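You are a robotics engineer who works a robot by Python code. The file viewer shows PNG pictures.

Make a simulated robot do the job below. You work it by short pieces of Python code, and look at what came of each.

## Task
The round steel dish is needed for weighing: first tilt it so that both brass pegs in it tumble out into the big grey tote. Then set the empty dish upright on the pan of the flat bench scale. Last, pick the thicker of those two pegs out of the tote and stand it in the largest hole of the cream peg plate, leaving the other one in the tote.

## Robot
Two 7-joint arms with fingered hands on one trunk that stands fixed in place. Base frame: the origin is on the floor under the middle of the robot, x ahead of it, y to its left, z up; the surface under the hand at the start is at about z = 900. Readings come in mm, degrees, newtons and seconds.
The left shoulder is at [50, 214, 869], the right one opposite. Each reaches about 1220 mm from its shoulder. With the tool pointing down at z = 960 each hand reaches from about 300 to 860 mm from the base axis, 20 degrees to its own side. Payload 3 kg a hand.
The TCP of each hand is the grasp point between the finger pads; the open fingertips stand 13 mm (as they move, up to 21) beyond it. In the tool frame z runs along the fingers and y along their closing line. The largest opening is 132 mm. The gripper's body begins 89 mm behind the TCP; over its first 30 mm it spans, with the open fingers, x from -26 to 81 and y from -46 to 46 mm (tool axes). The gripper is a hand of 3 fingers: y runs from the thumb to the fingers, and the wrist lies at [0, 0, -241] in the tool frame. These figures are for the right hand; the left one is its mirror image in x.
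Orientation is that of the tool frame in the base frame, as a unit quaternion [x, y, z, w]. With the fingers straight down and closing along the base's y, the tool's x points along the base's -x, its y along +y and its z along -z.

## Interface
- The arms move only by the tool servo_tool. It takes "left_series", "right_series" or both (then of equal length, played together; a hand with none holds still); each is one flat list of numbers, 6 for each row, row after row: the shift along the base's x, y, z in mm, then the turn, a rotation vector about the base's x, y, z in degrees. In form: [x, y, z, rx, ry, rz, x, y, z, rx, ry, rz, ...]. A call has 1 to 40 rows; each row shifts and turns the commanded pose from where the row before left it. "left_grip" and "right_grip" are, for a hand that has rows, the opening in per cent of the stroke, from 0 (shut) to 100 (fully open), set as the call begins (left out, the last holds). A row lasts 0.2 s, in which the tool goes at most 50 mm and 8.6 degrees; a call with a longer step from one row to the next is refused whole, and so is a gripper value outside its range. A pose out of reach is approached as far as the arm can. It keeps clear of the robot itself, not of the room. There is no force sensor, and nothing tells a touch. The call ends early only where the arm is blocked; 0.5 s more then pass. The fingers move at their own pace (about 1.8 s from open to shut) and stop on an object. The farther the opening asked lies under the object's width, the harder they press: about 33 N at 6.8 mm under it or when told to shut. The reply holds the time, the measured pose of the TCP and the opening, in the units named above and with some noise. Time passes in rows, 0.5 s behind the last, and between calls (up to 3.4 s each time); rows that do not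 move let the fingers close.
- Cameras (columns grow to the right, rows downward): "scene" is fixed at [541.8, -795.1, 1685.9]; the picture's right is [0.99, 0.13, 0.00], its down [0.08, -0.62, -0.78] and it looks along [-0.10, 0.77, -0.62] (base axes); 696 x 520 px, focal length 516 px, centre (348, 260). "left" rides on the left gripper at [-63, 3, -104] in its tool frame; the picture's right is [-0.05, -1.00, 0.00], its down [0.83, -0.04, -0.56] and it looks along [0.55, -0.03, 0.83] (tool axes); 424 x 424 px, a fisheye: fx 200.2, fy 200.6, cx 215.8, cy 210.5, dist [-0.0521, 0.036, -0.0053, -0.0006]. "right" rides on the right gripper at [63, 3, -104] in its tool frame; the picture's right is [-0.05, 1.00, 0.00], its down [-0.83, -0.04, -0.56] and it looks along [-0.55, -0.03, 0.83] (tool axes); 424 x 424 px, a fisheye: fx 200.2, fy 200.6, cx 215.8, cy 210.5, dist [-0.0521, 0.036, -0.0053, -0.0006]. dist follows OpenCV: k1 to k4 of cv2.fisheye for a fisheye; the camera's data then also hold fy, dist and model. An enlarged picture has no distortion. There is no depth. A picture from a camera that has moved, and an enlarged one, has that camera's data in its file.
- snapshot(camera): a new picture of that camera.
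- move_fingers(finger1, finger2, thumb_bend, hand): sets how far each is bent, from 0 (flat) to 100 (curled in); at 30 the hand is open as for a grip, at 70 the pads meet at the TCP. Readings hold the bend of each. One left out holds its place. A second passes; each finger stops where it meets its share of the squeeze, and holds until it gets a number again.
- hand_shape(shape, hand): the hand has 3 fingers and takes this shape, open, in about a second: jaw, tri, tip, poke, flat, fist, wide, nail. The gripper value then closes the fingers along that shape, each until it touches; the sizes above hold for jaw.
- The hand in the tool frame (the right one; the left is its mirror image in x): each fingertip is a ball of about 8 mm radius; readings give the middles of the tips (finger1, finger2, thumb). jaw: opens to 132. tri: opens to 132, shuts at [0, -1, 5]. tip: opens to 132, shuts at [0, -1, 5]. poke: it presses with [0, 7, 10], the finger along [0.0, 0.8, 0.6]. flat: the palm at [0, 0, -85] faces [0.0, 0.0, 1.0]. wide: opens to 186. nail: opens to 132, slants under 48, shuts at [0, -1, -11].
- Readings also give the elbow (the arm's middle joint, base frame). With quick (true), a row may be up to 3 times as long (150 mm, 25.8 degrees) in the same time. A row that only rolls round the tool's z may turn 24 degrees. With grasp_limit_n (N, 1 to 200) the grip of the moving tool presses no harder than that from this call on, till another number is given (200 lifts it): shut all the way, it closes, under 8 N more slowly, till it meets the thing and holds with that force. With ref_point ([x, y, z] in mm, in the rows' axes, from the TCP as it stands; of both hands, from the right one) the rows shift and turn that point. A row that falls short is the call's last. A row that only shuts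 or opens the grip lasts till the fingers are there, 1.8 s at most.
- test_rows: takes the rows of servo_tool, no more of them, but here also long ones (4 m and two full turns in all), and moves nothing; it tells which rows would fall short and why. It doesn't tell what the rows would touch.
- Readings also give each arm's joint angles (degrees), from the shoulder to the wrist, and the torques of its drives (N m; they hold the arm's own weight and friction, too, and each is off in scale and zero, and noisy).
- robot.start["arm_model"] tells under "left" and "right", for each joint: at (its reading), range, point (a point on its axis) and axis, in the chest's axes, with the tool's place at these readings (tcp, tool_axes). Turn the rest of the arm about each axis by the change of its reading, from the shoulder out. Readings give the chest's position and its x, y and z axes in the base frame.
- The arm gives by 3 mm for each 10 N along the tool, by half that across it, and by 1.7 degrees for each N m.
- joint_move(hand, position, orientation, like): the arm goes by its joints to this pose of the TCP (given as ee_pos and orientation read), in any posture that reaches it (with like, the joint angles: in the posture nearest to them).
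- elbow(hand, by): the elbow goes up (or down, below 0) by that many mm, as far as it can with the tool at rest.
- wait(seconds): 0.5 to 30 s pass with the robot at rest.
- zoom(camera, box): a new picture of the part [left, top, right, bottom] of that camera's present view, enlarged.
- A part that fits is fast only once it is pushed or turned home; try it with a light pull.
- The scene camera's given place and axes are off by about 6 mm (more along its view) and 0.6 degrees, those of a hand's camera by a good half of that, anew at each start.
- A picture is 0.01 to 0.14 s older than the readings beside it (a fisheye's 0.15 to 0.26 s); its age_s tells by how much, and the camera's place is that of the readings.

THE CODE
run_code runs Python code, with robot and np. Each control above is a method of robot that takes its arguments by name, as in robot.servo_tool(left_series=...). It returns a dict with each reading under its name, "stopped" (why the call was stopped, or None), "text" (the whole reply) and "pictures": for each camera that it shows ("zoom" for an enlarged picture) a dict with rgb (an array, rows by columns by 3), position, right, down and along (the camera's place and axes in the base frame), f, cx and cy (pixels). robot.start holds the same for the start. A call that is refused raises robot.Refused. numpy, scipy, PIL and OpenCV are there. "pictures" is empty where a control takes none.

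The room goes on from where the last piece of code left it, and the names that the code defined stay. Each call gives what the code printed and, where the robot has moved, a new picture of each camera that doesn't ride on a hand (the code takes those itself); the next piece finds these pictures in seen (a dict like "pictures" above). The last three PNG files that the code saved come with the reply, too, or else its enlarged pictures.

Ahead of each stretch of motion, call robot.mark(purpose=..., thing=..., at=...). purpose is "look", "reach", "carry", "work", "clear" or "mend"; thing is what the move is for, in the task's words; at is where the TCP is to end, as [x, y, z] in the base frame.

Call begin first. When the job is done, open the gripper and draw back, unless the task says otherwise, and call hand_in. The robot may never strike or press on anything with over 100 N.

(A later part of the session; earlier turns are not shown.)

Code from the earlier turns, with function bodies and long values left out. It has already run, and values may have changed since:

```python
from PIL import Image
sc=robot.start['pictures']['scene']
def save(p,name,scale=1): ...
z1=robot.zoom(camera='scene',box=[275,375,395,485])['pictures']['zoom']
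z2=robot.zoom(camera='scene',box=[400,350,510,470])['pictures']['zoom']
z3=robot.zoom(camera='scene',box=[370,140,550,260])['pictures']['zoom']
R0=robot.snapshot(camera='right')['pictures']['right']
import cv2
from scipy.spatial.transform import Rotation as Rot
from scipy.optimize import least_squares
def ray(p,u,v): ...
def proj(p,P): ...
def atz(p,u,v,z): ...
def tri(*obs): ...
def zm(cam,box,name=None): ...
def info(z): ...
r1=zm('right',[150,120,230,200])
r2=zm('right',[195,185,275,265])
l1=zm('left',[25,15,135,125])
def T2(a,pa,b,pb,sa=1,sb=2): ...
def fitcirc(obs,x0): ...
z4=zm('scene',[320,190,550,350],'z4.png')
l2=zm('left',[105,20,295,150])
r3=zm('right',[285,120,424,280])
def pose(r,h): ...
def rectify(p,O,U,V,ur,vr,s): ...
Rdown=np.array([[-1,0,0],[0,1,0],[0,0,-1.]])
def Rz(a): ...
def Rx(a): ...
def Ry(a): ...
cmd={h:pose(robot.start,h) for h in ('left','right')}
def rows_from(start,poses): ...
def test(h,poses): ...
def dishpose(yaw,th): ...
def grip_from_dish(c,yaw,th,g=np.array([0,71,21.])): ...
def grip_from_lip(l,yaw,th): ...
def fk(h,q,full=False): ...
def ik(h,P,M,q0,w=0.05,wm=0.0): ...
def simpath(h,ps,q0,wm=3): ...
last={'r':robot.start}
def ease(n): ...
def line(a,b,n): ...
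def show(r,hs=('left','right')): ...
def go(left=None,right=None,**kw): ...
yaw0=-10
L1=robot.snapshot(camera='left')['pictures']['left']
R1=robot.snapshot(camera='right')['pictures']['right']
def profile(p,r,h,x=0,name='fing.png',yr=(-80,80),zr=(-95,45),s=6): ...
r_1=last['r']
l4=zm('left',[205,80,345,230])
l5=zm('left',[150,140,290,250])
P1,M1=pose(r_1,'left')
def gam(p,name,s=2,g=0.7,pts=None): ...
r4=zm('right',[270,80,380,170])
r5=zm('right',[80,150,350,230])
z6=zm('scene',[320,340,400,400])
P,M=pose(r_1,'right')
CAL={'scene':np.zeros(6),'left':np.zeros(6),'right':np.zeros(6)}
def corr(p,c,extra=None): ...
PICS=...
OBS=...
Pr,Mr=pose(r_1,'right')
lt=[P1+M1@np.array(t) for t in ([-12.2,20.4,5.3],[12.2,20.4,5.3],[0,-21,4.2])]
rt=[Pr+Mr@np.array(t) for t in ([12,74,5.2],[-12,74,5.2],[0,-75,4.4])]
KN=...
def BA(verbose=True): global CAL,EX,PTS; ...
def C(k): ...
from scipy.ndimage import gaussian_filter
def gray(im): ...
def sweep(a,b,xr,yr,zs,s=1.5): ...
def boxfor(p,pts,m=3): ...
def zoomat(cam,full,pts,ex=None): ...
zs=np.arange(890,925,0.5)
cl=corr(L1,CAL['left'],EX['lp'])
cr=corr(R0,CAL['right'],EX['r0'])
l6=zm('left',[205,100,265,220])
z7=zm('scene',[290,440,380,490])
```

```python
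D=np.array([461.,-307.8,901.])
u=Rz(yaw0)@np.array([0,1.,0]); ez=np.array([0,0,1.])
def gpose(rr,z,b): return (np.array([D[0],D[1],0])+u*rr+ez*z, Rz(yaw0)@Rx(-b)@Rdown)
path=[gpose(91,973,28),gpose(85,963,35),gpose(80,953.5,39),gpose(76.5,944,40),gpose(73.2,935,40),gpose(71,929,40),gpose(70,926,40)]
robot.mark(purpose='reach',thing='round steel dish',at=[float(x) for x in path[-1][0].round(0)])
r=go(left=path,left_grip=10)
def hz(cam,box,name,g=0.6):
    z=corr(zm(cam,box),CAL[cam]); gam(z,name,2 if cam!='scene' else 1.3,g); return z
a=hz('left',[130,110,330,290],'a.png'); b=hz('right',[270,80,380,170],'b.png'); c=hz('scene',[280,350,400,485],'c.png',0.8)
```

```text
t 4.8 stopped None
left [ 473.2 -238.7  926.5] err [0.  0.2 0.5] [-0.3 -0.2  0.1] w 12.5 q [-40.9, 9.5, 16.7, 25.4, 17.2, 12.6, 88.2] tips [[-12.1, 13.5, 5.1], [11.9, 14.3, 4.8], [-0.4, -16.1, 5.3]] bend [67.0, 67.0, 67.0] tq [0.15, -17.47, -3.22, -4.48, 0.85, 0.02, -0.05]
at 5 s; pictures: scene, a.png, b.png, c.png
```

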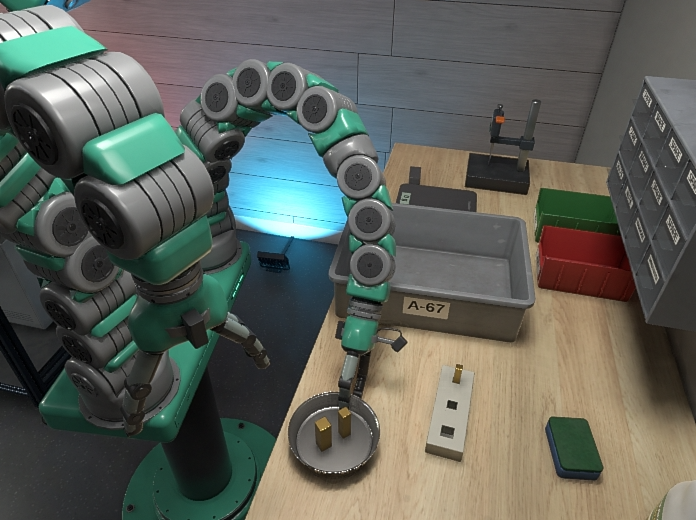

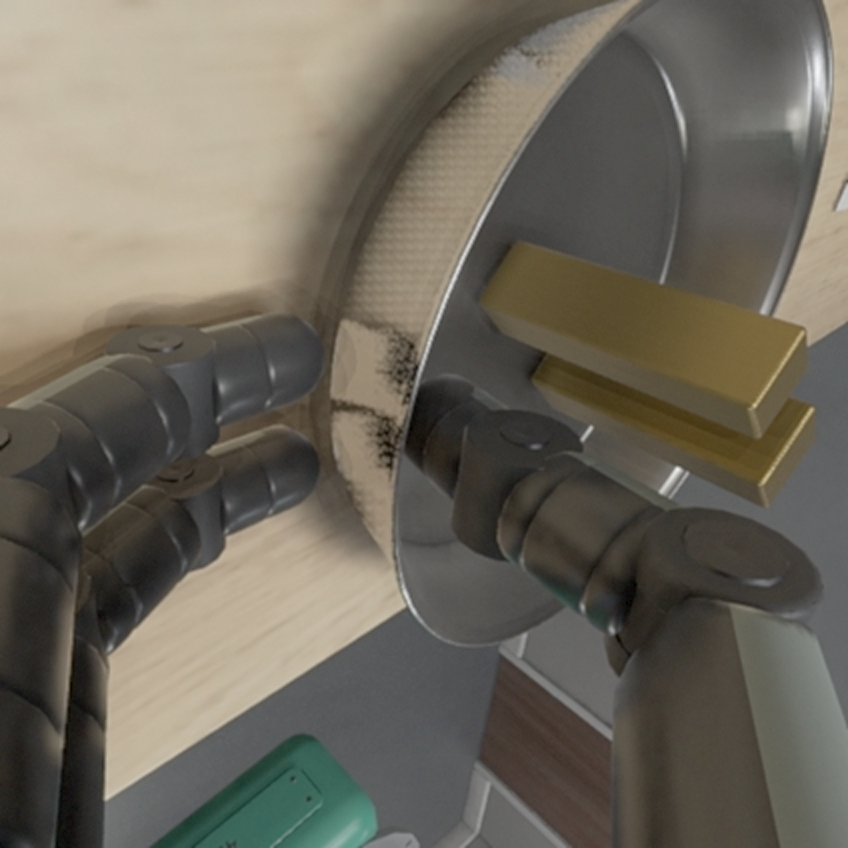

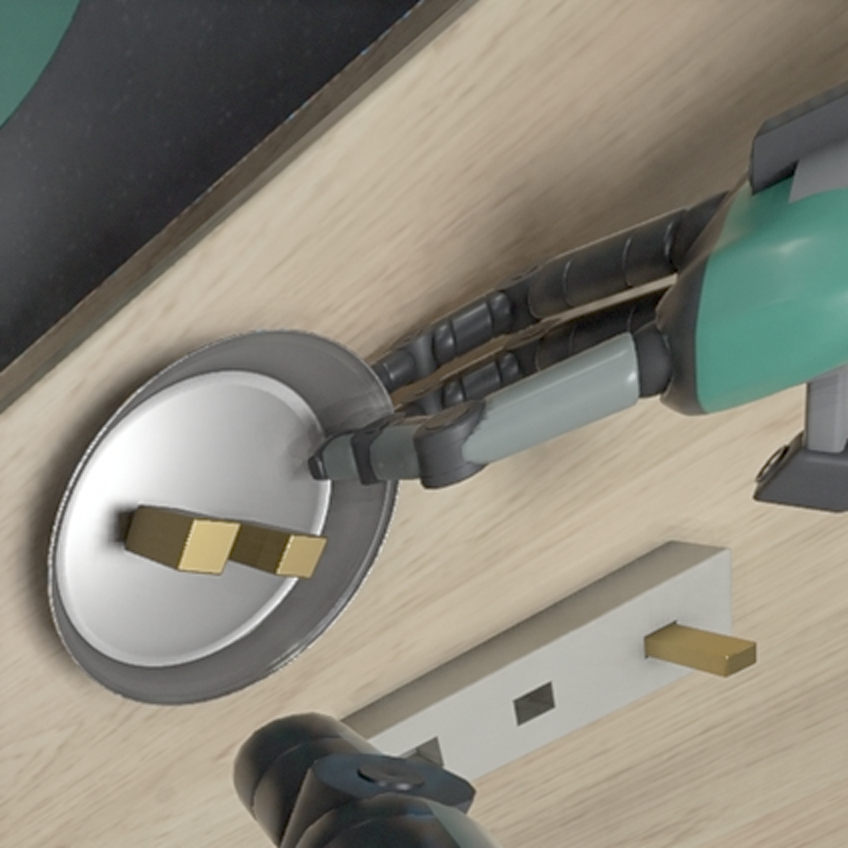

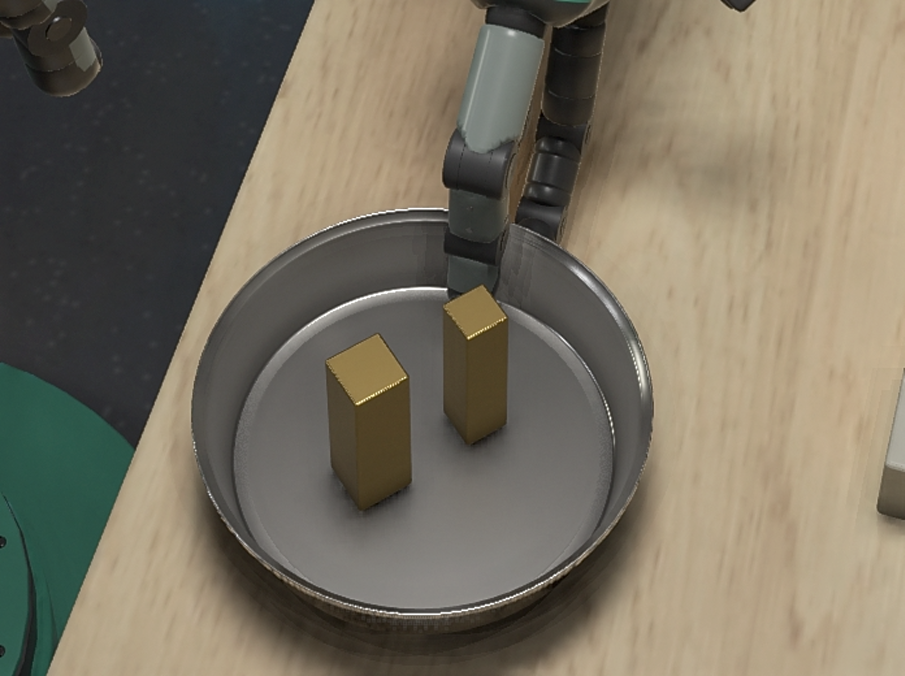

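```python
r_2=last['r']
for n,uv in (('sB',(753,405)),('sC',(806,329)),('sA',(760,437)),('sB0',(480,299)),('sC0',(516,242)),('bB',(761,482)),('bC',(815,405)),('bA',(767,505)),('bB0',(531,380))):
    print(n,(proj(a,PTS[n])*2-uv).round(1))
def circ(c,rr,z,n=180): t=np.linspace(0,2*np.pi,n); return np.stack([c[0]+rr*np.cos(t),c[1]+rr*np.sin(t),z+0*t],1)
gam(a,'a.png',2,0.6,np.r_[circ(D,75.3,942.9),circ(D,64.5,912)])
for zz in (901,905,909,912,915): print(zz,[round(np.hypot(*(atz(a,uu/2,vv/2,zz)-D)[:2]),1) for uu,vv in ((333,410),(345,295),(400,172),(470,82),(350,510))], [round(np.hypot(*(atz(corr(z7,CAL['scene']),uu/1.5,vv/1.5,zz)-D)[:2]),1) for uu,vv in ((500,528),(330,496),(680,490))])
l7=hz('left',[165,165,245,245],'l7.png',0.5)
```

```text
sB [-0. 22.]
sC [-0.7 20. ]
sA [ 0.3 17.5]
sB0 [-2. 14.]
sC0 [-0.5 12.7]
bB [ 1.2 16.6]
bC [ 1.4 19.4]
bA [ 1.6 14.9]
bB0 [-0.1 10.9]
901 [np.float64(55.4), np.float64(55.8), np.float64(56.8), np.float64(60.1), np.float64(61.9)] [np.float64(59.2), np.float64(59.8), np.float64(58.7)]
905 [np.float64(58.4), np.float64(59.6), np.float64(60.3), np.float64(62.3), np.float64(62.4)] [np.float64(61.4), np.float64(61.8), np.float64(60.7)]
909 [np.float64(61.5), np.float64(63.4), np.float64(63.8), np.float64(64.7), np.float64(63.3)] [np.float64(63.6), np.float64(63.7), np.float64(62.8)]
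912 [np.float64(64.0), np.float64(66.2), np.float64(66.5), np.float64(66.7), np.float64(64.3)] [np.float64(65.2), np.float64(65.2), np.float64(64.3)]
915 [np.float64(66.5), np.float64(69.1), np.float64(69.2), np.float64(68.8), np.float64(65.5)] [np.float64(66.8), np.float64(66.7), np.float64(65.9)]
at 5 s; pictures: a.png, l7.png
```

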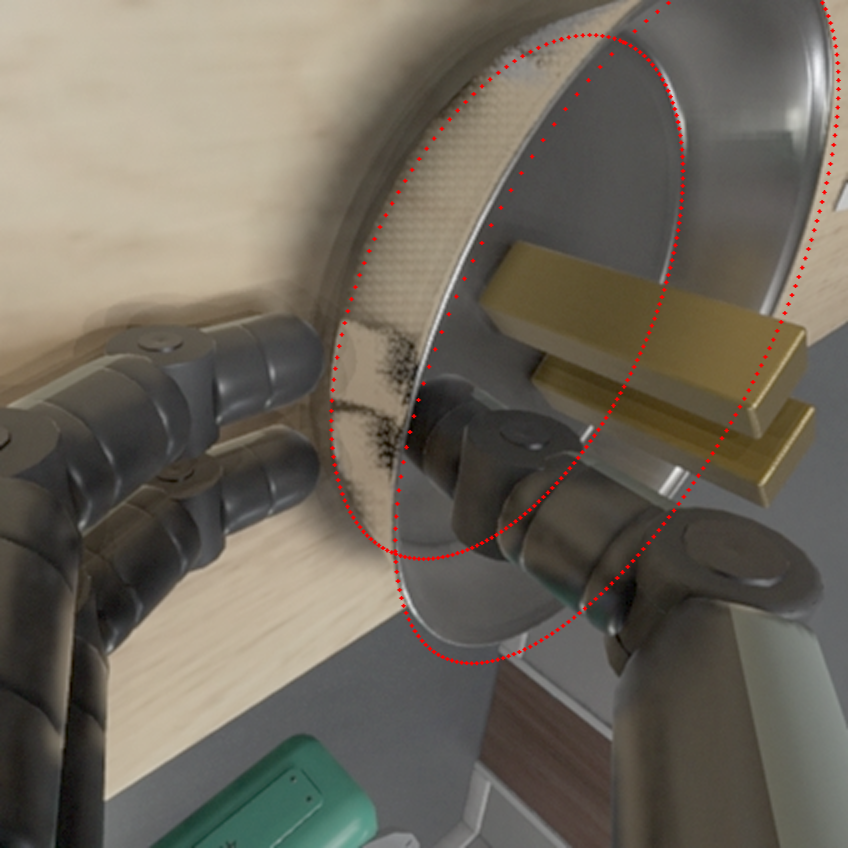

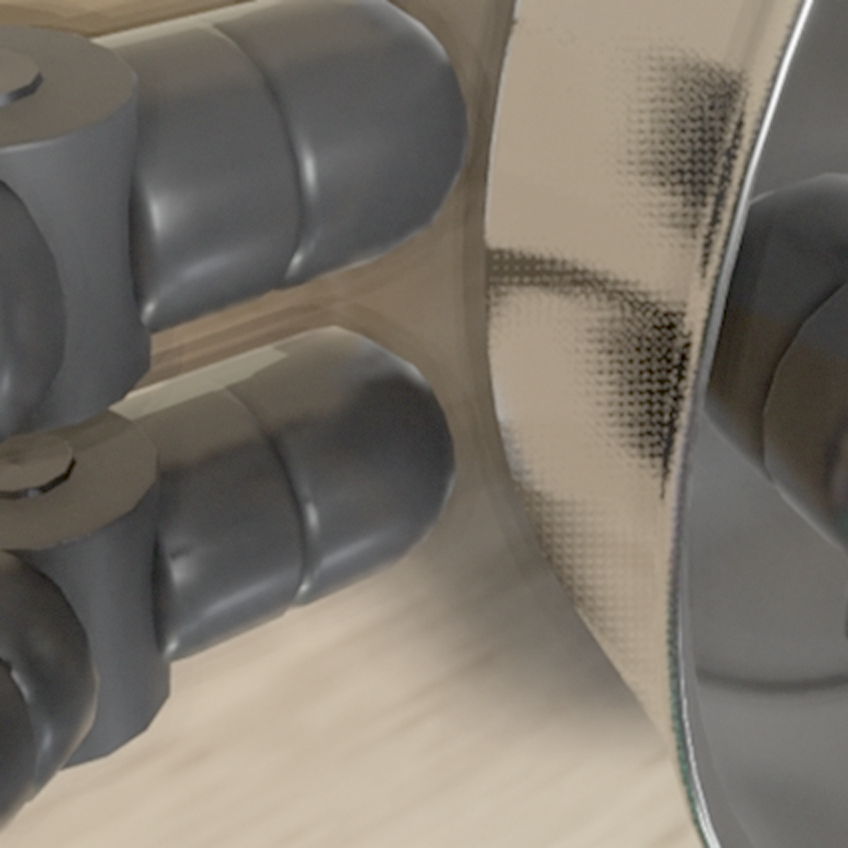

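```python
a_raw=zm('left',[130,110,330,290])
PICS['a']=(a_raw,'left','lg',2)
for n,uv in (('sB',(753,405)),('sC',(806,329)),('sA',(760,437)),('sB0',(480,299)),('sC0',(516,242)),('bB',(761,482)),('bC',(815,405)),('bA',(767,505)),('bB0',(531,380))): OBS[n]['a']=uv
rb=BA()
print('rim',fitcirc([(C('z1'),[(343,78),(125,270),(562,265),(340,463),(200,121),(500,130),(190,407),(500,405)],1),(C('r1'),[(420,177),(127,450),(755,510),(460,782),(220,248),(660,290),(660,705),(220,680)],2),(C('l4'),[(490,151),(655,340),(100,600),(300,224),(130,470),(610,545),(140,765)],2),(C('a'),[(832,90),(480,647),(394,530),(418,370),(500,188),(800,250)],2)],[470,-270,940,70]))
print('floor',fitcirc([(C('z1'),[(345,153),(165,315),(524,305),(230,190),(470,200)],1),(C('r1'),[(440,204),(205,430),(705,470),(460,693),(280,265),(630,290),(630,630),(280,610)],2),(C('l4'),[(370,223),(460,258),(514,380),(500,490),(380,668)],2)],[470,-270,900,60]))
print('outer low',fitcirc([(C('a'),((333,410),(345,295),(400,172),(470,82),(350,510)),2),(corr(z7,CAL['scene']),((500,528),(330,496),(680,490)),1.5)],[461,-307,910,64]))
P2,M2=pose(r_2,'left')
for t in r_2['left_fingertips']: X=P2+M2@np.array(t); print(X.round(1),proj(C('a'),X)*2)
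for P,k,uv,s in KN: print(k,(proj(C(k),P)*PICS[k][3]-uv).round(1))
print({k:v.round(2) for k,v in EX.items()})
```

```text
rms 0.623300420873914 max 4.170688635891222
scene [ 0.6  -3.22  3.38  0.17  0.26  0.04]
left [ 0.87  2.35 -1.6  -0.13 -0.25 -0.07]
right [ 0.51  1.8   3.71 -0.31 -0.2  -0.34]
bA [ 432.7 -319.3  974.2]
bB [ 447.  -307.5  974.1]
bC [ 459.1 -321.6  974.6]
bD [ 444.7 -333.9  974.6]
sA [ 466.4 -294.2  974.4]
sB [ 477.8 -284.7  974.4]
sC [ 487.4 -296.1  974.5]
sD [ 475.9 -305.5  974.7]
sB0 [ 478.  -285.2  914.5]
sC0 [ 487.2 -297.   914.1]
bB0 [ 446.6 -307.7  914.1]
bA0 [ 432.8 -319.5  913.9]
bD0 [ 444.2 -334.   914.5]
p1 [ 642.3 -137.9  928.3]
p2 [ 701.  -147.2  927.7]
p3 [ 671.8 -314.9  929.3]
p4 [ 613.3 -305.   929. ]
h1 [ 638.5 -268.3  930.3]
h2 [ 659.8 -271.8  930.2]
h3 [ 656.5 -293.2  930. ]
h4 [ 635.1 -289.6  930. ]
m1 [ 649.8 -216.2  930. ]
m2 [ 667.  -218.9  929.3]
m3 [ 664.1 -236.3  929.4]
m4 [ 646.9 -233.6  929.8]
disp1 [565.9 478.  929. ]
disp2 [542.3 481.2 927.7]
disp3 [561.9 420.6 926.7]
logo [727.3 440.9 923.1]
blk1 [560.2 622.6 935.7]
blk2 [592.1 621.9 935.8]
gb [723.  566.4 908.7]
rim (array([ 461.1, -308. ,  942.8,   75.4]), array([ 0. ,  0.1,  0.3,  0.3,  2.3,  1.2, -0.6,  1. , -0.5, -0.4, -0.4,
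       -0.3, -0.5, -2. , -1.9,  0.3, -0. ,  0. ,  0.1,  0.5, -0.4,  1. ,
        1.1, -0.7, -0.4,  0.2,  0.5, -0.5, -0.4]))
floor (array([ 461.3, -308.3,  913.8,   63.2]), array([ 0.4,  0.4,  0.2,  1.1, -0.7,  0.1, -0.2,  0. ,  0.2, -0.6, -0.4,
       -1.1, -0.1,  0.9,  0.1,  0.1,  0.2, -0.7]))
outer low (array([ 460.2, -307.8,  912.9,   65.6]), array([-0.9,  0.6,  0.1, -0.1,  0.3,  0.3, -0.1, -0.3]))
[ 486.4 -233.9  913.9] [284.39364204 354.55297505]
[ 462.9 -229.   913.5] [280.62127708 467.47796125]
[ 470.9 -254.2  932.9] [440.98690286 419.09405583]
l5 [ 0.7 -8.1]
l5 [2.8 0.7]
l5 [ 2.2 -0.7]
z6 [5.1 0.2]
z6 [ -1.  -16.3]
r4 [-2.  -6.9]
r5 [ 1.4 -2.9]
r5 [2.9 2.5]
r5 [-0.5 -0.7]
{'l0': array([-0.01,  0.03, -0.03,  0.01, -0.01, -0.02]), 'lg': array([-0.04,  1.48, -0.1 , -0.06,  0.02,  0.06]), 'lp': array([ 0.09, -1.24,  0.1 ,  0.04, -0.03, -0.05]), 'r0': array([ 0.2 , -0.07,  0.21,  0.05,  0.01, -0.04]), 'rp': array([-0.18,  0.14, -0.14, -0.08, -0.04,  0.01]), 's': array([0., 0., 0., 0., 0., 0.])}
at 5 s; pictures: 049_zoom.png
```

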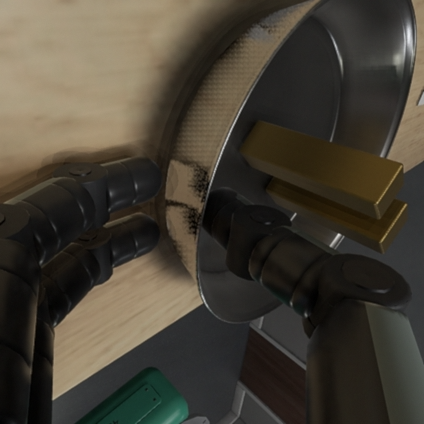

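```python
r=go(left=[cmd['left']],left_grip=0)
robot.mark(purpose='carry',thing='round steel dish',at=[473,-239,960])
path=[gpose(70,929,42),gpose(70,934,44),gpose(70,942,45),gpose(70,951,45),gpose(70,958,45)]
r=go(left=path)
a=hz('left',[130,90,350,310],'a.png'); b=hz('right',[270,70,390,170],'b.png'); c=hz('scene',[280,340,400,485],'c.png',0.8)
```

```text
t 5.9 stopped None
left [ 472.8 -238.6  926.4] err [-0.4  0.3  0.4] [-0.3 -0.2  0.1] w 2.6 q [-40.9, 9.5, 16.6, 25.4, 17.2, 12.6, 88.2] tips [[-12.2, 5.7, 3.9], [12.0, 5.4, 5.4], [-0.1, -11.3, 4.2]] bend [71.0, 71.0, 68.0] tq [0.6, -18.63, -2.97, -4.8, 0.73, -0.08, -0.09]
t 7.5 stopped None
left [ 473.5 -237.9  956.8] err [ 0.3  1.  -1.2] [0.5 0.  0. ] w 2.4 q [-40.4, 8.7, 18.5, 25.3, 17.5, 13.4, 86.8] tips [[-12.2, 5.7, 3.9], [12.0, 5.7, 4.5], [-0.6, -10.4, 4.9]] bend [71.0, 71.0, 69.0] tq [0.46, -28.94, -3.16, -9.92, 1.91, -0.2, -0.05]
at 8 s; pictures: scene, a.png, b.png, c.png
```

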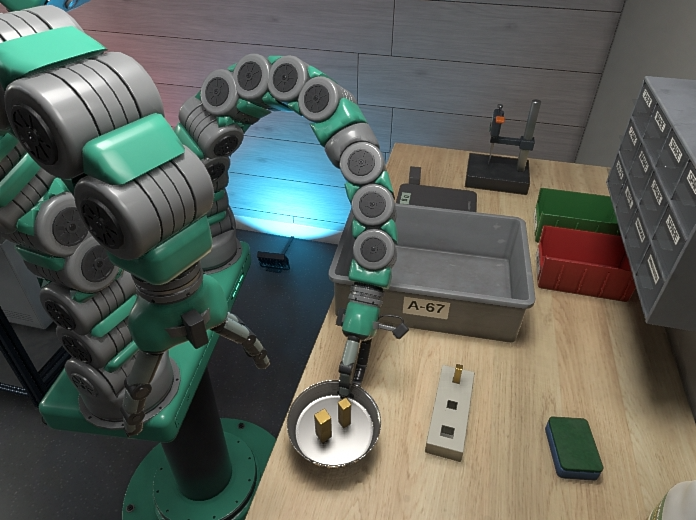

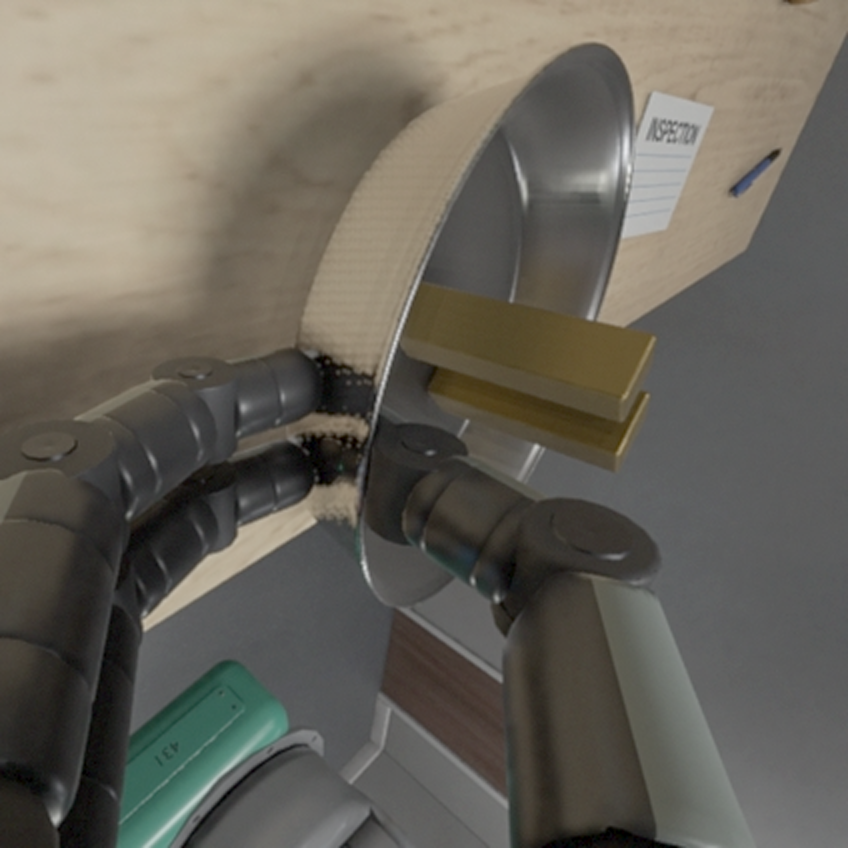

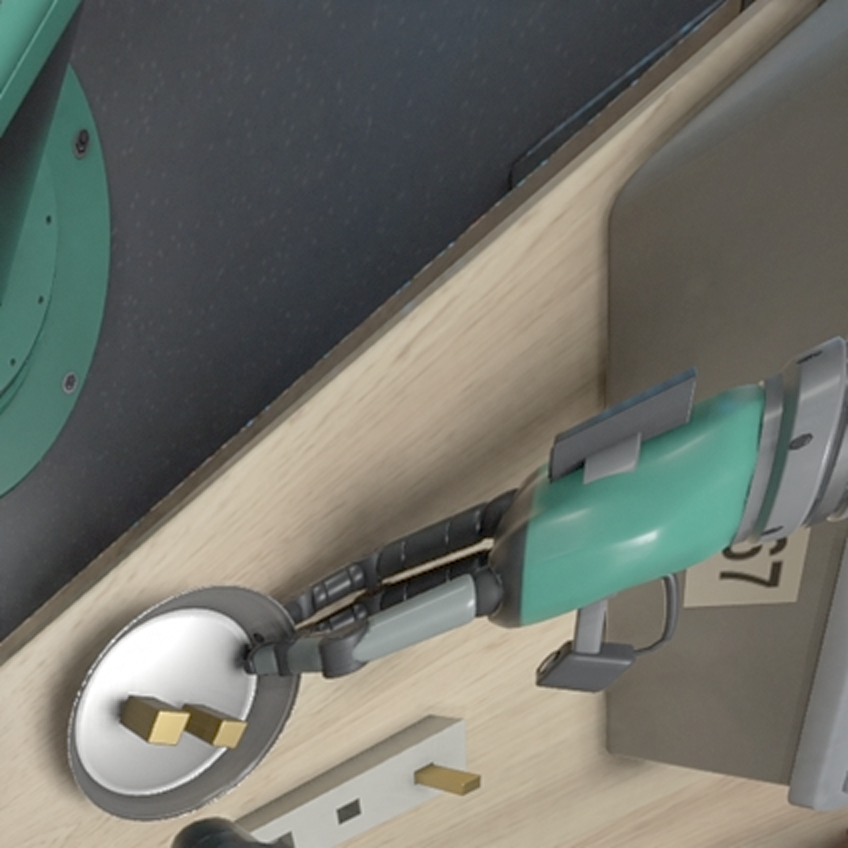

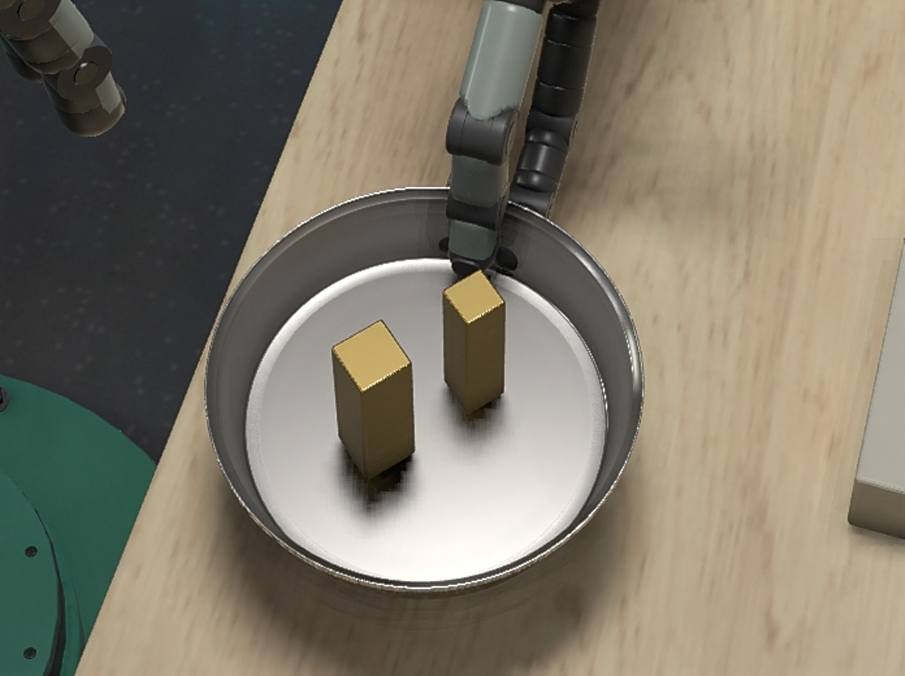

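```python
def fitrim(obs,c0,n0,R=75.4):
    n0=np.array(n0,float); n0/=np.linalg.norm(n0)
    e1=np.cross(n0,[1,0.1,0.05]); e1/=np.linalg.norm(e1); e2=np.cross(n0,e1)
    t=np.linspace(0,2*np.pi,1500)
    def nn(q): n=n0+q[3]*e1+q[4]*e2; return n/np.linalg.norm(n)
    def res(q):
        n=nn(q); f1=np.cross(n,e2); f1/=np.linalg.norm(f1); f2=np.cross(n,f1)
        Pc=q[:3]+R*(np.cos(t)[:,None]*f1+np.sin(t)[:,None]*f2); out=[]
        for p,pts,s in obs:
            for uu,vv in pts:
                o,d=ray(p,uu/s,vv/s); v=Pc-o; w=v-np.outer(v@d,d); i=np.argmin((w*w).sum(1))
                tg=np.cross(n,Pc[i]-q[:3]); m=np.cross(tg,d); m/=np.linalg.norm(m); out.append(w[i]@m)
        return out
    r=least_squares(res,np.r_[c0,0,0],x_scale=[1,1,1,.01,.01],diff_step=None); return r.x[:3],nn(r.x),np.round(r.fun,1)
cc,nn_,e=fitrim([(a,[(590,43),(636,130),(400,607),(361,560),(400,332),(500,118),(605,295)],2),(b,[(235,586),(68,730),(150,820),(299,680),(120,635),(250,778)],2),(c,[(420,187),(204,385),(645,380),(420,591),(270,250),(580,245),(270,532),(580,530)],1.3)],[461,-310,965],[0,0,1])
print(cc.round(1),nn_.round(3),np.degrees(np.arccos(nn_[2])),e)
print(tri((c,363/1.3,391/1.3),(b,148/2,741/2)),tri((c,371/1.3,478/1.3),(b,120/2,719/2)))
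```

```text
[ 461.2 -309.1  969.8] [ 0.003 -0.086  0.996] 4.935890170803342 [-1.4  0.4  0.9  0.8 -0.7 -0.6  0.6  0.2 -0.4 -2.8 -1.2 -0.9  1.3 -0.2
 -0.1  0.8  0.9 -0.9 -0.4 -0.5  1.3]
(array([ 445.3, -335.5,  995.8]), [0.0, 0.0]) (array([ 445. , -328.6,  933.6]), [0.1, 0.1])
at 8 s; pictures: none, as the robot has not moved
```

```python
from scipy.interpolate import PchipInterpolator
print('tote',[atz(C('z4'),uu,vv,1025).round(0) for uu,vv in [(116,55),(607,109),(631,349),(45,271)]], T2(C('z4'),(116,55),C('l2'),(497,511)),T2(C('z4'),(45,271),C('l2'),(744,512)),T2(C('z4'),(121,175),C('l2'),(527,492)))
Pc,Mc=cmd['left']
# dish frame now (z = normal, +y toward grasp)
dz=nn_; dy=u-dz*(u@dz); dy/=np.linalg.norm(dy); Md=np.stack([np.cross(dy,dz),dy,dz],1)
Mrel=Md.T@Mc; prel=Md.T@(Pc-cc); print(prel.round(1))
def from_lip(l,yaw,th):
    M=Rz(yaw)@Rx(th); c=np.array(l)+M@np.array([0,75.4,0]); return c+M@prel, M@Mrel
lip0=cc-Md@np.array([0,75.4,0]); print(lip0)
keys=np.array([
 [0,*lip0,-10,4.9],
 [3,lip0[0]+1,lip0[1]+2,1018,-10,1],
 [6,462,-345,1078,-11,0],
 [9,490,-245,1098,-14,0],
 [13,532,-80,1096,-19,0],
 [17,560,58,1085,-23,1],
 [20,574,100,1055,-25,14],
 [23,586,118,1020,-26,30],
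 [26,598,128,1000,-27,46],
 [29,608,130,988,-28,62],
 [32,614,125,982,-28,77],
 [35,616,117,980,-28,92],
 [39,616,108,984,-28,108]])
f=PchipInterpolator(keys[:,0],keys[:,1:])
pour=[from_lip(k[:3],k[3],k[4]) for k in f(np.arange(1,40))]
rr=np.array(rows_from(cmd['left'],pour)).reshape(-1,6); print(np.linalg.norm(rr[:,:3],axis=1).round(0),np.linalg.norm(rr[:,3:],axis=1).round(1))
more=[from_lip([616,100,990],-28,120),from_lip([616,92,1000],-28,135)]
test('left',pour); test('left',pour[1::2]+more)
simpath('left',pour[2::4]+more,last['r']['left_joint angles']);
```

```text
tote [array([ 439.,  258., 1025.]), array([ 815.,  229., 1025.]), array([ 793.,  -41., 1025.]), array([ 421.,  -12., 1025.])] (array([ 440.1,  248.9, 1031. ]), [0.0, 0.0]) (array([ 420.6,  -13.5, 1026.5]), [0.9, 0.9]) (array([444.7, 256.5, 908.8]), [0.7, 0.7])
[ -0.2  70.  -17.8]
[ 448.02624992 -383.1112559   963.50188595]
[13. 15. 17. 22. 26. 24. 29. 38. 40. 41. 44. 44. 41. 40. 39. 35. 26. 19.
 15. 10.  7.  4.  4.  5.  6.  8.  9. 10. 11. 12. 13. 14. 15. 15. 14. 13.
 13. 12. 11.] [1.9 1.4 0.9 0.5 0.5 0.5 0.8 1.1 1.2 1.2 1.3 1.3 1.2 1.1 1.1 1.  1.  2.6
 5.1 5.4 5.1 5.5 5.5 5.3 5.3 5.3 5.4 5.4 5.3 5.1 5.  5.  5.1 5.1 4.8 4.4
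 4.1 3.9 3.6]
left hand would fall short: row 17, 18 (row 17: joint 6 at its end (1 is at the shoulder); short by 10.0 mm and 0.0 degrees; another posture of the arm reaches the last pose)
left fingertips at the last pose, as now bent (base frame): [[616.0, 83.0, 1129.0], [595.0, 95.0, 1130.0], [602.0, 82.0, 1116.0]]
left hand would fall short: row 9, 10, 11 (row 9: joint 6 at its end (1 is at the shoulder); short by 25.0 mm and 2.0 degrees; another posture of the arm reaches the last pose)
left fingertips at the last pose, as now bent (base frame): [[586.0, 11.0, 1119.0], [565.0, 23.0, 1120.0], [575.0, 16.0, 1104.0]]
[ 474. -238. 1003.] [-40.  14.  16.  18.  29.  20.  80.] 0.0 elbow [ 405.  109. 1316.] wrist [ 503.  -58. 1162.]
[ 499. -177. 1070.] [-31.  12.  14.  17.  28.  24.  82.] 0.0 elbow [ 393.  159. 1357.] wrist [ 534.    4. 1226.]
[ 553.  -23. 1080.] [-13.  13.  12.  15.  29.  32.  72.] 0.1 elbow [ 404.  247. 1351.] wrist [ 602.  154. 1235.]
[ 600.  134. 1075.] [18. 16. -1. 10. 46. 39. 64.] 4.7 elbow [ 423.  326. 1313.] wrist [ 656.  307. 1232.]
[ 630.  223. 1071.] [23. 16. -2.  8. 39. 39. 59.] 26.9 elbow [ 412.  354. 1316.] wrist [ 651.  366. 1254.]
[ 645.  239. 1077.] [14. 14. -1.  7. 20. 39. 59.] 12.0 elbow [ 415.  298. 1339.] wrist [ 659.  313. 1303.]
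[ 650.  222. 1098.] [ 4. 13. -2.  8.  2. 37. 62.] 0.1 elbow [ 399.  216. 1375.] wrist [ 644.  218. 1339.]
[ 641.  182. 1116.] [ -7.  11.  -6.  11. -11.  32.  73.] 0.0 elbow [ 358.  121. 1404.] wrist [ 596.  103. 1340.]
[ 622.  128. 1126.] [-17.  11. -12.  14. -22.  30.  90.] 0.0 elbow [ 314.   23. 1390.] wrist [ 543.  -13. 1305.]
[ 603.   83. 1128.] [-25.  12. -15.  15. -33.  32. 103.] 0.0 elbow [ 283.  -45. 1355.] wrist [ 504.  -96. 1255.]
[ 589.   50. 1125.] [-32.  14. -15.  15. -42.  33. 112.] 0.1 elbow [ 268.  -86. 1318.] wrist [ 480. -149. 1207.]
[ 573.   12. 1115.] [-39.  17. -15.  16. -53.  37. 120.] 0.1 elbow [ 258. -126. 1263.] wrist [ 458. -198. 1136.]
at 8 s; pictures: scene
```

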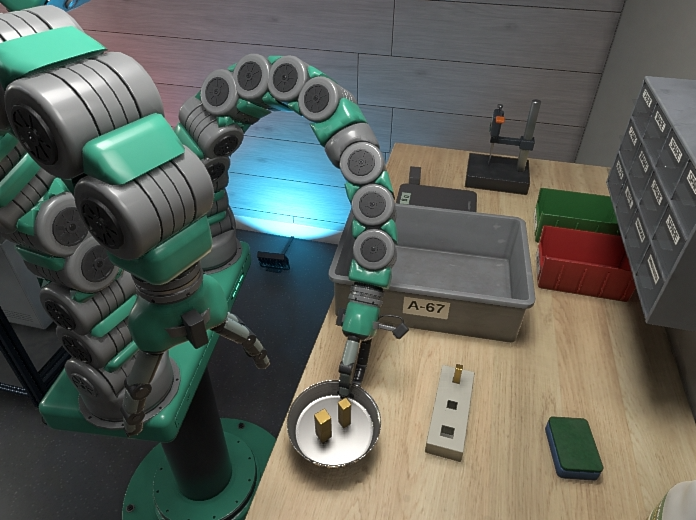

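```python
keys=np.array([
 [0,*lip0,-10,4.9],
 [3,lip0[0]+1,lip0[1]+2,1018,-10,1],
 [6,466,-345,1080,-9,0],
 [9,505,-245,1102,-7,0],
 [13,560,-82,1100,-4,0],
 [17,590,52,1088,-2,1],
 [20,596,92,1057,-3,14],
 [23,600,112,1022,-7,30],
 [26,604,125,1001,-13,46],
 [29,609,130,988,-19,62],
 [32,613,126,982,-24,77],
 [35,616,118,980,-27,92],
 [39,616,110,984,-28,108]])
f=PchipInterpolator(keys[:,0],keys[:,1:])
pour=[from_lip(k[:3],k[3],k[4]) for k in f(np.arange(1,40))]
rr=np.array(rows_from(cmd['left'],pour)).reshape(-1,6); print(np.linalg.norm(rr[:,:3],axis=1).round(0),np.linalg.norm(rr[:,3:],axis=1).round(1))
test('left',pour); test('left',pour[1::2]+more)
simpath('left',pour[2::3]+more,last['r']['left_joint angles']);
```

```text
[13. 15. 17. 22. 26. 24. 29. 39. 41. 41. 44. 44. 41. 39. 39. 34. 25. 18.
 14. 10.  7.  5.  5.  6.  7.  8. 10. 10. 11. 13. 13. 14. 15. 15. 14. 13.
 13. 12. 11.] [1.9 1.4 0.9 0.5 0.5 0.5 0.6 0.7 0.7 0.8 0.8 0.8 0.7 0.7 0.7 0.6 0.5 2.5
 5.1 5.4 5.2 5.6 5.7 5.6 5.7 5.7 5.7 5.7 5.6 5.4 5.3 5.2 5.3 5.2 4.8 4.4
 4.2 3.9 3.6]
every row is in reach
left fingertips at the last pose, as now bent (base frame): [[616.0, 85.0, 1129.0], [595.0, 97.0, 1130.0], [602.0, 84.0, 1116.0]]
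every row is in reach
left fingertips at the last pose, as now bent (base frame): [[586.0, 11.0, 1119.0], [565.0, 23.0, 1120.0], [575.0, 16.0, 1104.0]]
[ 474. -238. 1003.] [-40.  14.  16.  18.  29.  20.  80.] 0.0 elbow [ 405.  109. 1316.] wrist [ 503.  -58. 1162.]
[ 489. -201. 1062.] [-34.  12.  15.  18.  29.  22.  84.] 0.0 elbow [ 391.  145. 1356.] wrist [ 514.  -19. 1218.]
[ 523. -101. 1084.] [-23.  11.  15.  18.  26.  25.  80.] 0.0 elbow [ 384.  219. 1373.] wrist [ 542.   83. 1240.]
[ 560.   24. 1083.] [-9. 11. 15. 17. 25. 28. 74.] 0.0 elbow [ 380.  295. 1367.] wrist [ 572.  208. 1239.]
[ 585.  139. 1079.] [ 5. 13. 12. 15. 28. 32. 69.] 0.1 elbow [ 376.  352. 1355.] wrist [ 591.  323. 1235.]
[ 598.  215. 1071.] [16. 14.  7. 13. 32. 35. 67.] 0.1 elbow [ 379.  378. 1345.] wrist [ 601.  389. 1238.]
[ 607.  243. 1076.] [18. 13.  2. 11. 27. 36. 71.] 0.1 elbow [ 381.  342. 1367.] wrist [ 612.  366. 1283.]
[ 621.  245. 1083.] [13. 12. -1. 10. 16. 36. 73.] 0.1 elbow [ 388.  286. 1379.] wrist [ 627.  305. 1317.]
[ 633.  229. 1098.] [ 4. 12. -2.  9.  3. 36. 73.] 0.1 elbow [ 386.  218. 1390.] wrist [ 628.  223. 1340.]
[ 636.  198. 1112.] [ -5.  11.  -4.  11. -10.  34.  76.] 0.1 elbow [ 368.  145. 1401.] wrist [ 608.  132. 1343.]
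[ 630.  158. 1123.] [-14.  11.  -7.  13. -20.  31.  84.] 0.0 elbow [ 339.   72. 1402.] wrist [ 572.   42. 1327.]
[ 617.  117. 1127.] [-21.  11. -11.  14. -28.  31.  95.] 0.0 elbow [ 307.    4. 1384.] wrist [ 533.  -37. 1293.]
[ 603.   85. 1128.] [-27.  12. -14.  15. -35.  31. 104.] 0.0 elbow [ 284.  -44. 1358.] wrist [ 504.  -94. 1255.]
[ 589.   50. 1125.] [-33.  14. -15.  16. -43.  33. 112.] 0.1 elbow [ 269.  -87. 1319.] wrist [ 480. -149. 1207.]
[ 573.   12. 1115.] [-39.  17. -15.  16. -54.  37. 120.] 0.1 elbow [ 259. -126. 1263.] wrist [ 458. -198. 1136.]
at 8 s; pictures: scene
```

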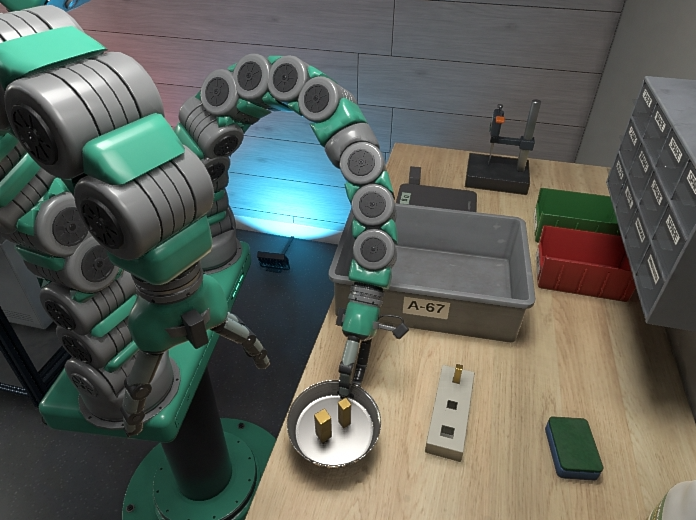

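```python
robot.mark(purpose='carry',thing='round steel dish',at=[float(x) for x in pour[17][0].round(0)])
r=go(left=pour[:18])
s1=hz('scene',[320,150,550,340],'a.png',0.8)
if not r['stopped'] and np.linalg.norm(pose(r,'left')[0]-cmd['left'][0])<6:
    robot.mark(purpose='work',thing='round steel dish: tilt the pegs out into the grey tote',at=[float(x) for x in pour[-1][0].round(0)])
    r=go(left=pour[18:])
s2=hz('scene',[320,150,550,340],'b.png',0.8)
L2=corr(robot.snapshot(camera='left')['pictures']['left'],CAL['left']); gam(L2,'c.png',2,0.7)
```

```text
t 11.6 stopped None
left [ 598.5  215.1 1070.4] err [ 0.7  0.2 -1. ] [-0.3  0.4  0.3] w 2.3 q [-9.5, 9.0, 25.4, 14.5, 1.0, 32.8, 74.4] tips [[-12.1, 5.3, 4.1], [12.0, 5.7, 4.5], [-0.6, -10.4, 4.9]] bend [71.0, 71.0, 69.0] tq [-0.09, -25.39, -7.5, -9.66, 3.56, 0.73, -0.09]
t 16.3 stopped None
left [ 601.9   86.7 1127. ] err [-0.8  1.3 -0.8] [-0.3 -0.1  0. ] w 2.9 q [-14.5, 7.1, -23.7, 18.5, -14.4, 27.6, 97.2] tips [[-11.8, 5.1, 4.6], [12.0, 5.7, 4.5], [0.0, -6.7, 2.0]] bend [72.0, 71.0, 69.0] tq [0.3, -20.22, 5.44, -6.75, -2.71, -0.01, -0.06]
at 16 s; pictures: scene, a.png, b.png, c.png
```

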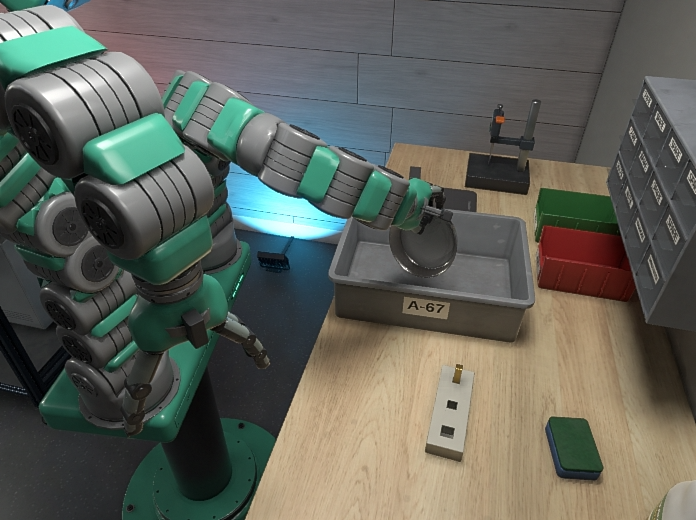

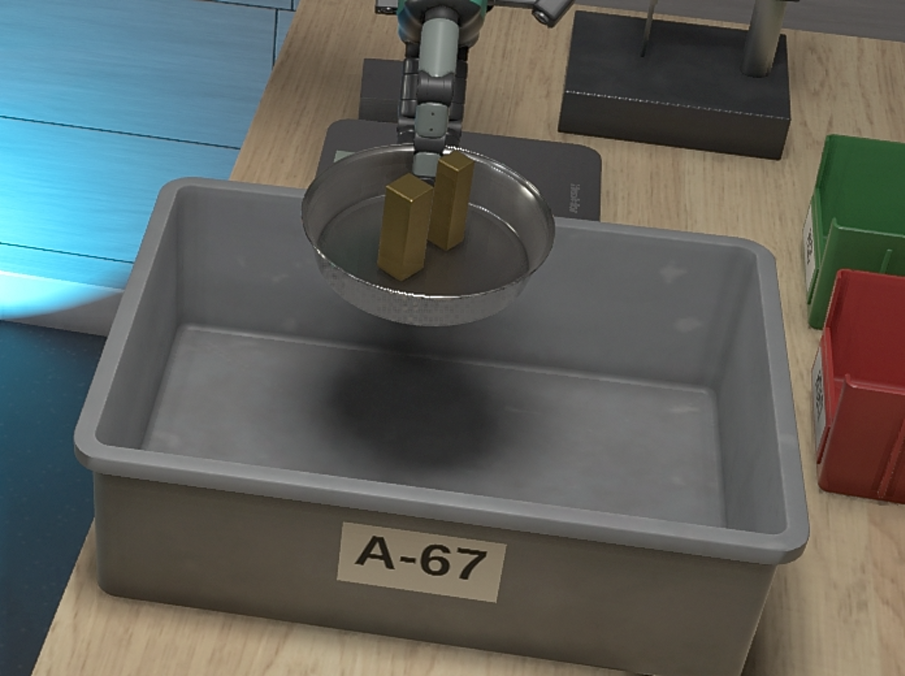

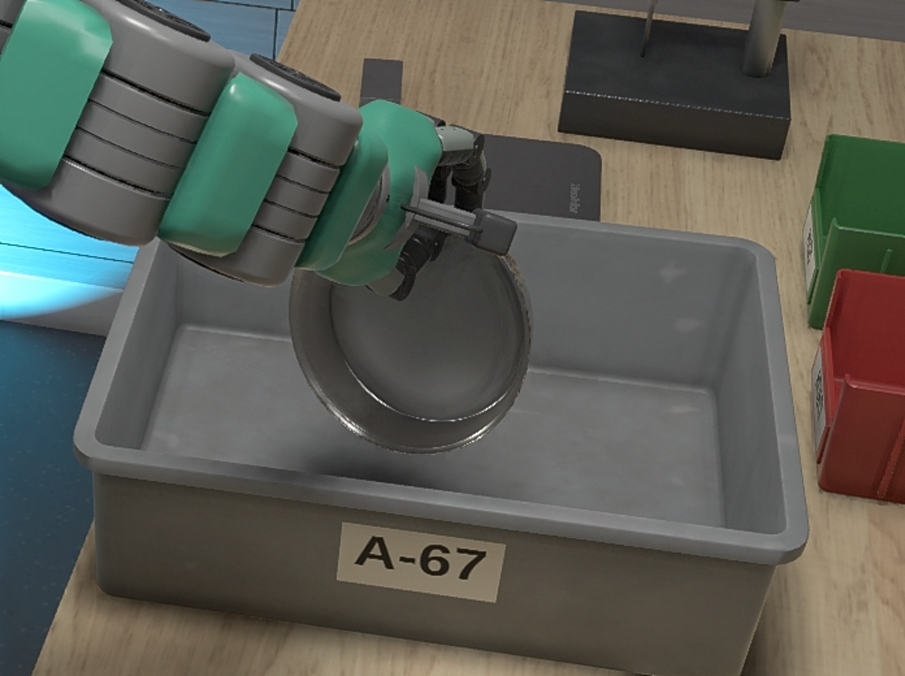

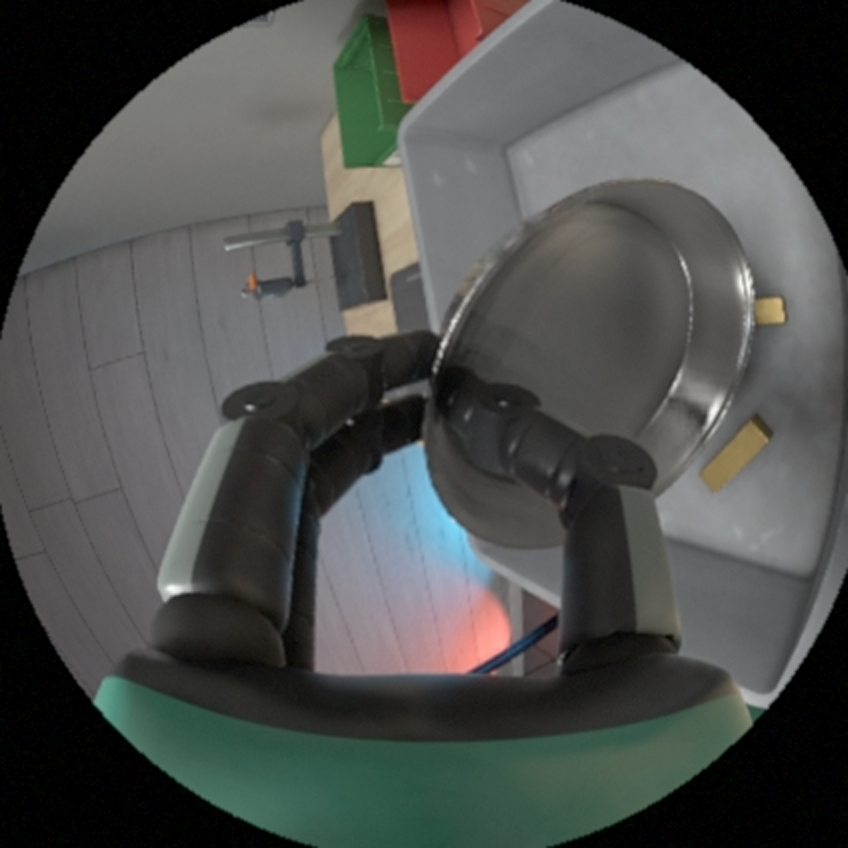

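```python
r_3=last['r']
l8=hz('left',[170,150,290,260],'a.png',0.5)
l9=hz('left',[335,135,415,255],'b.png',0.8)
R2=corr(robot.snapshot(camera='right')['pictures']['right'],CAL['right']); gam(R2,'c.png',2,0.7)
cc2,nn2,e=fitrim([(L2,[(640,180),(755,300),(700,452),(530,548),(427,440),(450,330),(540,220),(720,215)],2),(s2,[(290,315),(531,340),(430,454),(330,412),(495,425),(515,268)],1.3)],[610,150,1055],[-0.4,-0.85,0.1])
print(cc2.round(1),nn2.round(3),np.degrees(np.arccos(nn2[2])),e)
P3,M3=pose(r_3,'left')
print('center in tool',(M3.T@(cc2-P3)).round(1),'normal in tool',(M3.T@nn2).round(3),'before',(Mc.T@(cc-Pc)).round(1),(Mc.T@nn_).round(3))
for t in r_3['left_fingertips']:
    X=P3+M3@np.array(t)-cc2; h=X@nn2; print('tip height under rim',round(h,1),'r',round(np.linalg.norm(X-h*nn2),1))
print([atz(L2,uu/2,vv/2,925).round(0) for uu,vv in ((700,474),(717,492),(771,439),(753,420),(783,298),(785,324))])
```

```text
[ 586.5   55.8 1067.3] [-0.462 -0.843  0.275] 74.06364481197257 [-2.9  2.   1.7  0.5 -1.9 -2.  -3.2 -1.5 -2.6  2.3 -1.5 -2.3 -0.3  4.2]
center in tool [ -1.5 -68.9   2.5] normal in tool [-0.004 -0.278 -0.961] before [ -0.4 -58.8  42. ] [-0.018 -0.764 -0.645]
tip height under rim -22.6 r 71.3
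tip height under rim -22.7 r 72.4
tip height under rim -16.8 r 59.9
[array([499.,  90., 925.]), array([486.,  75., 925.]), array([528.,  34., 925.]), array([540.,  47., 925.]), array([614.,  18., 925.]), array([599.,  19., 925.])]
at 16 s; pictures: a.png, b.png, c.png
```

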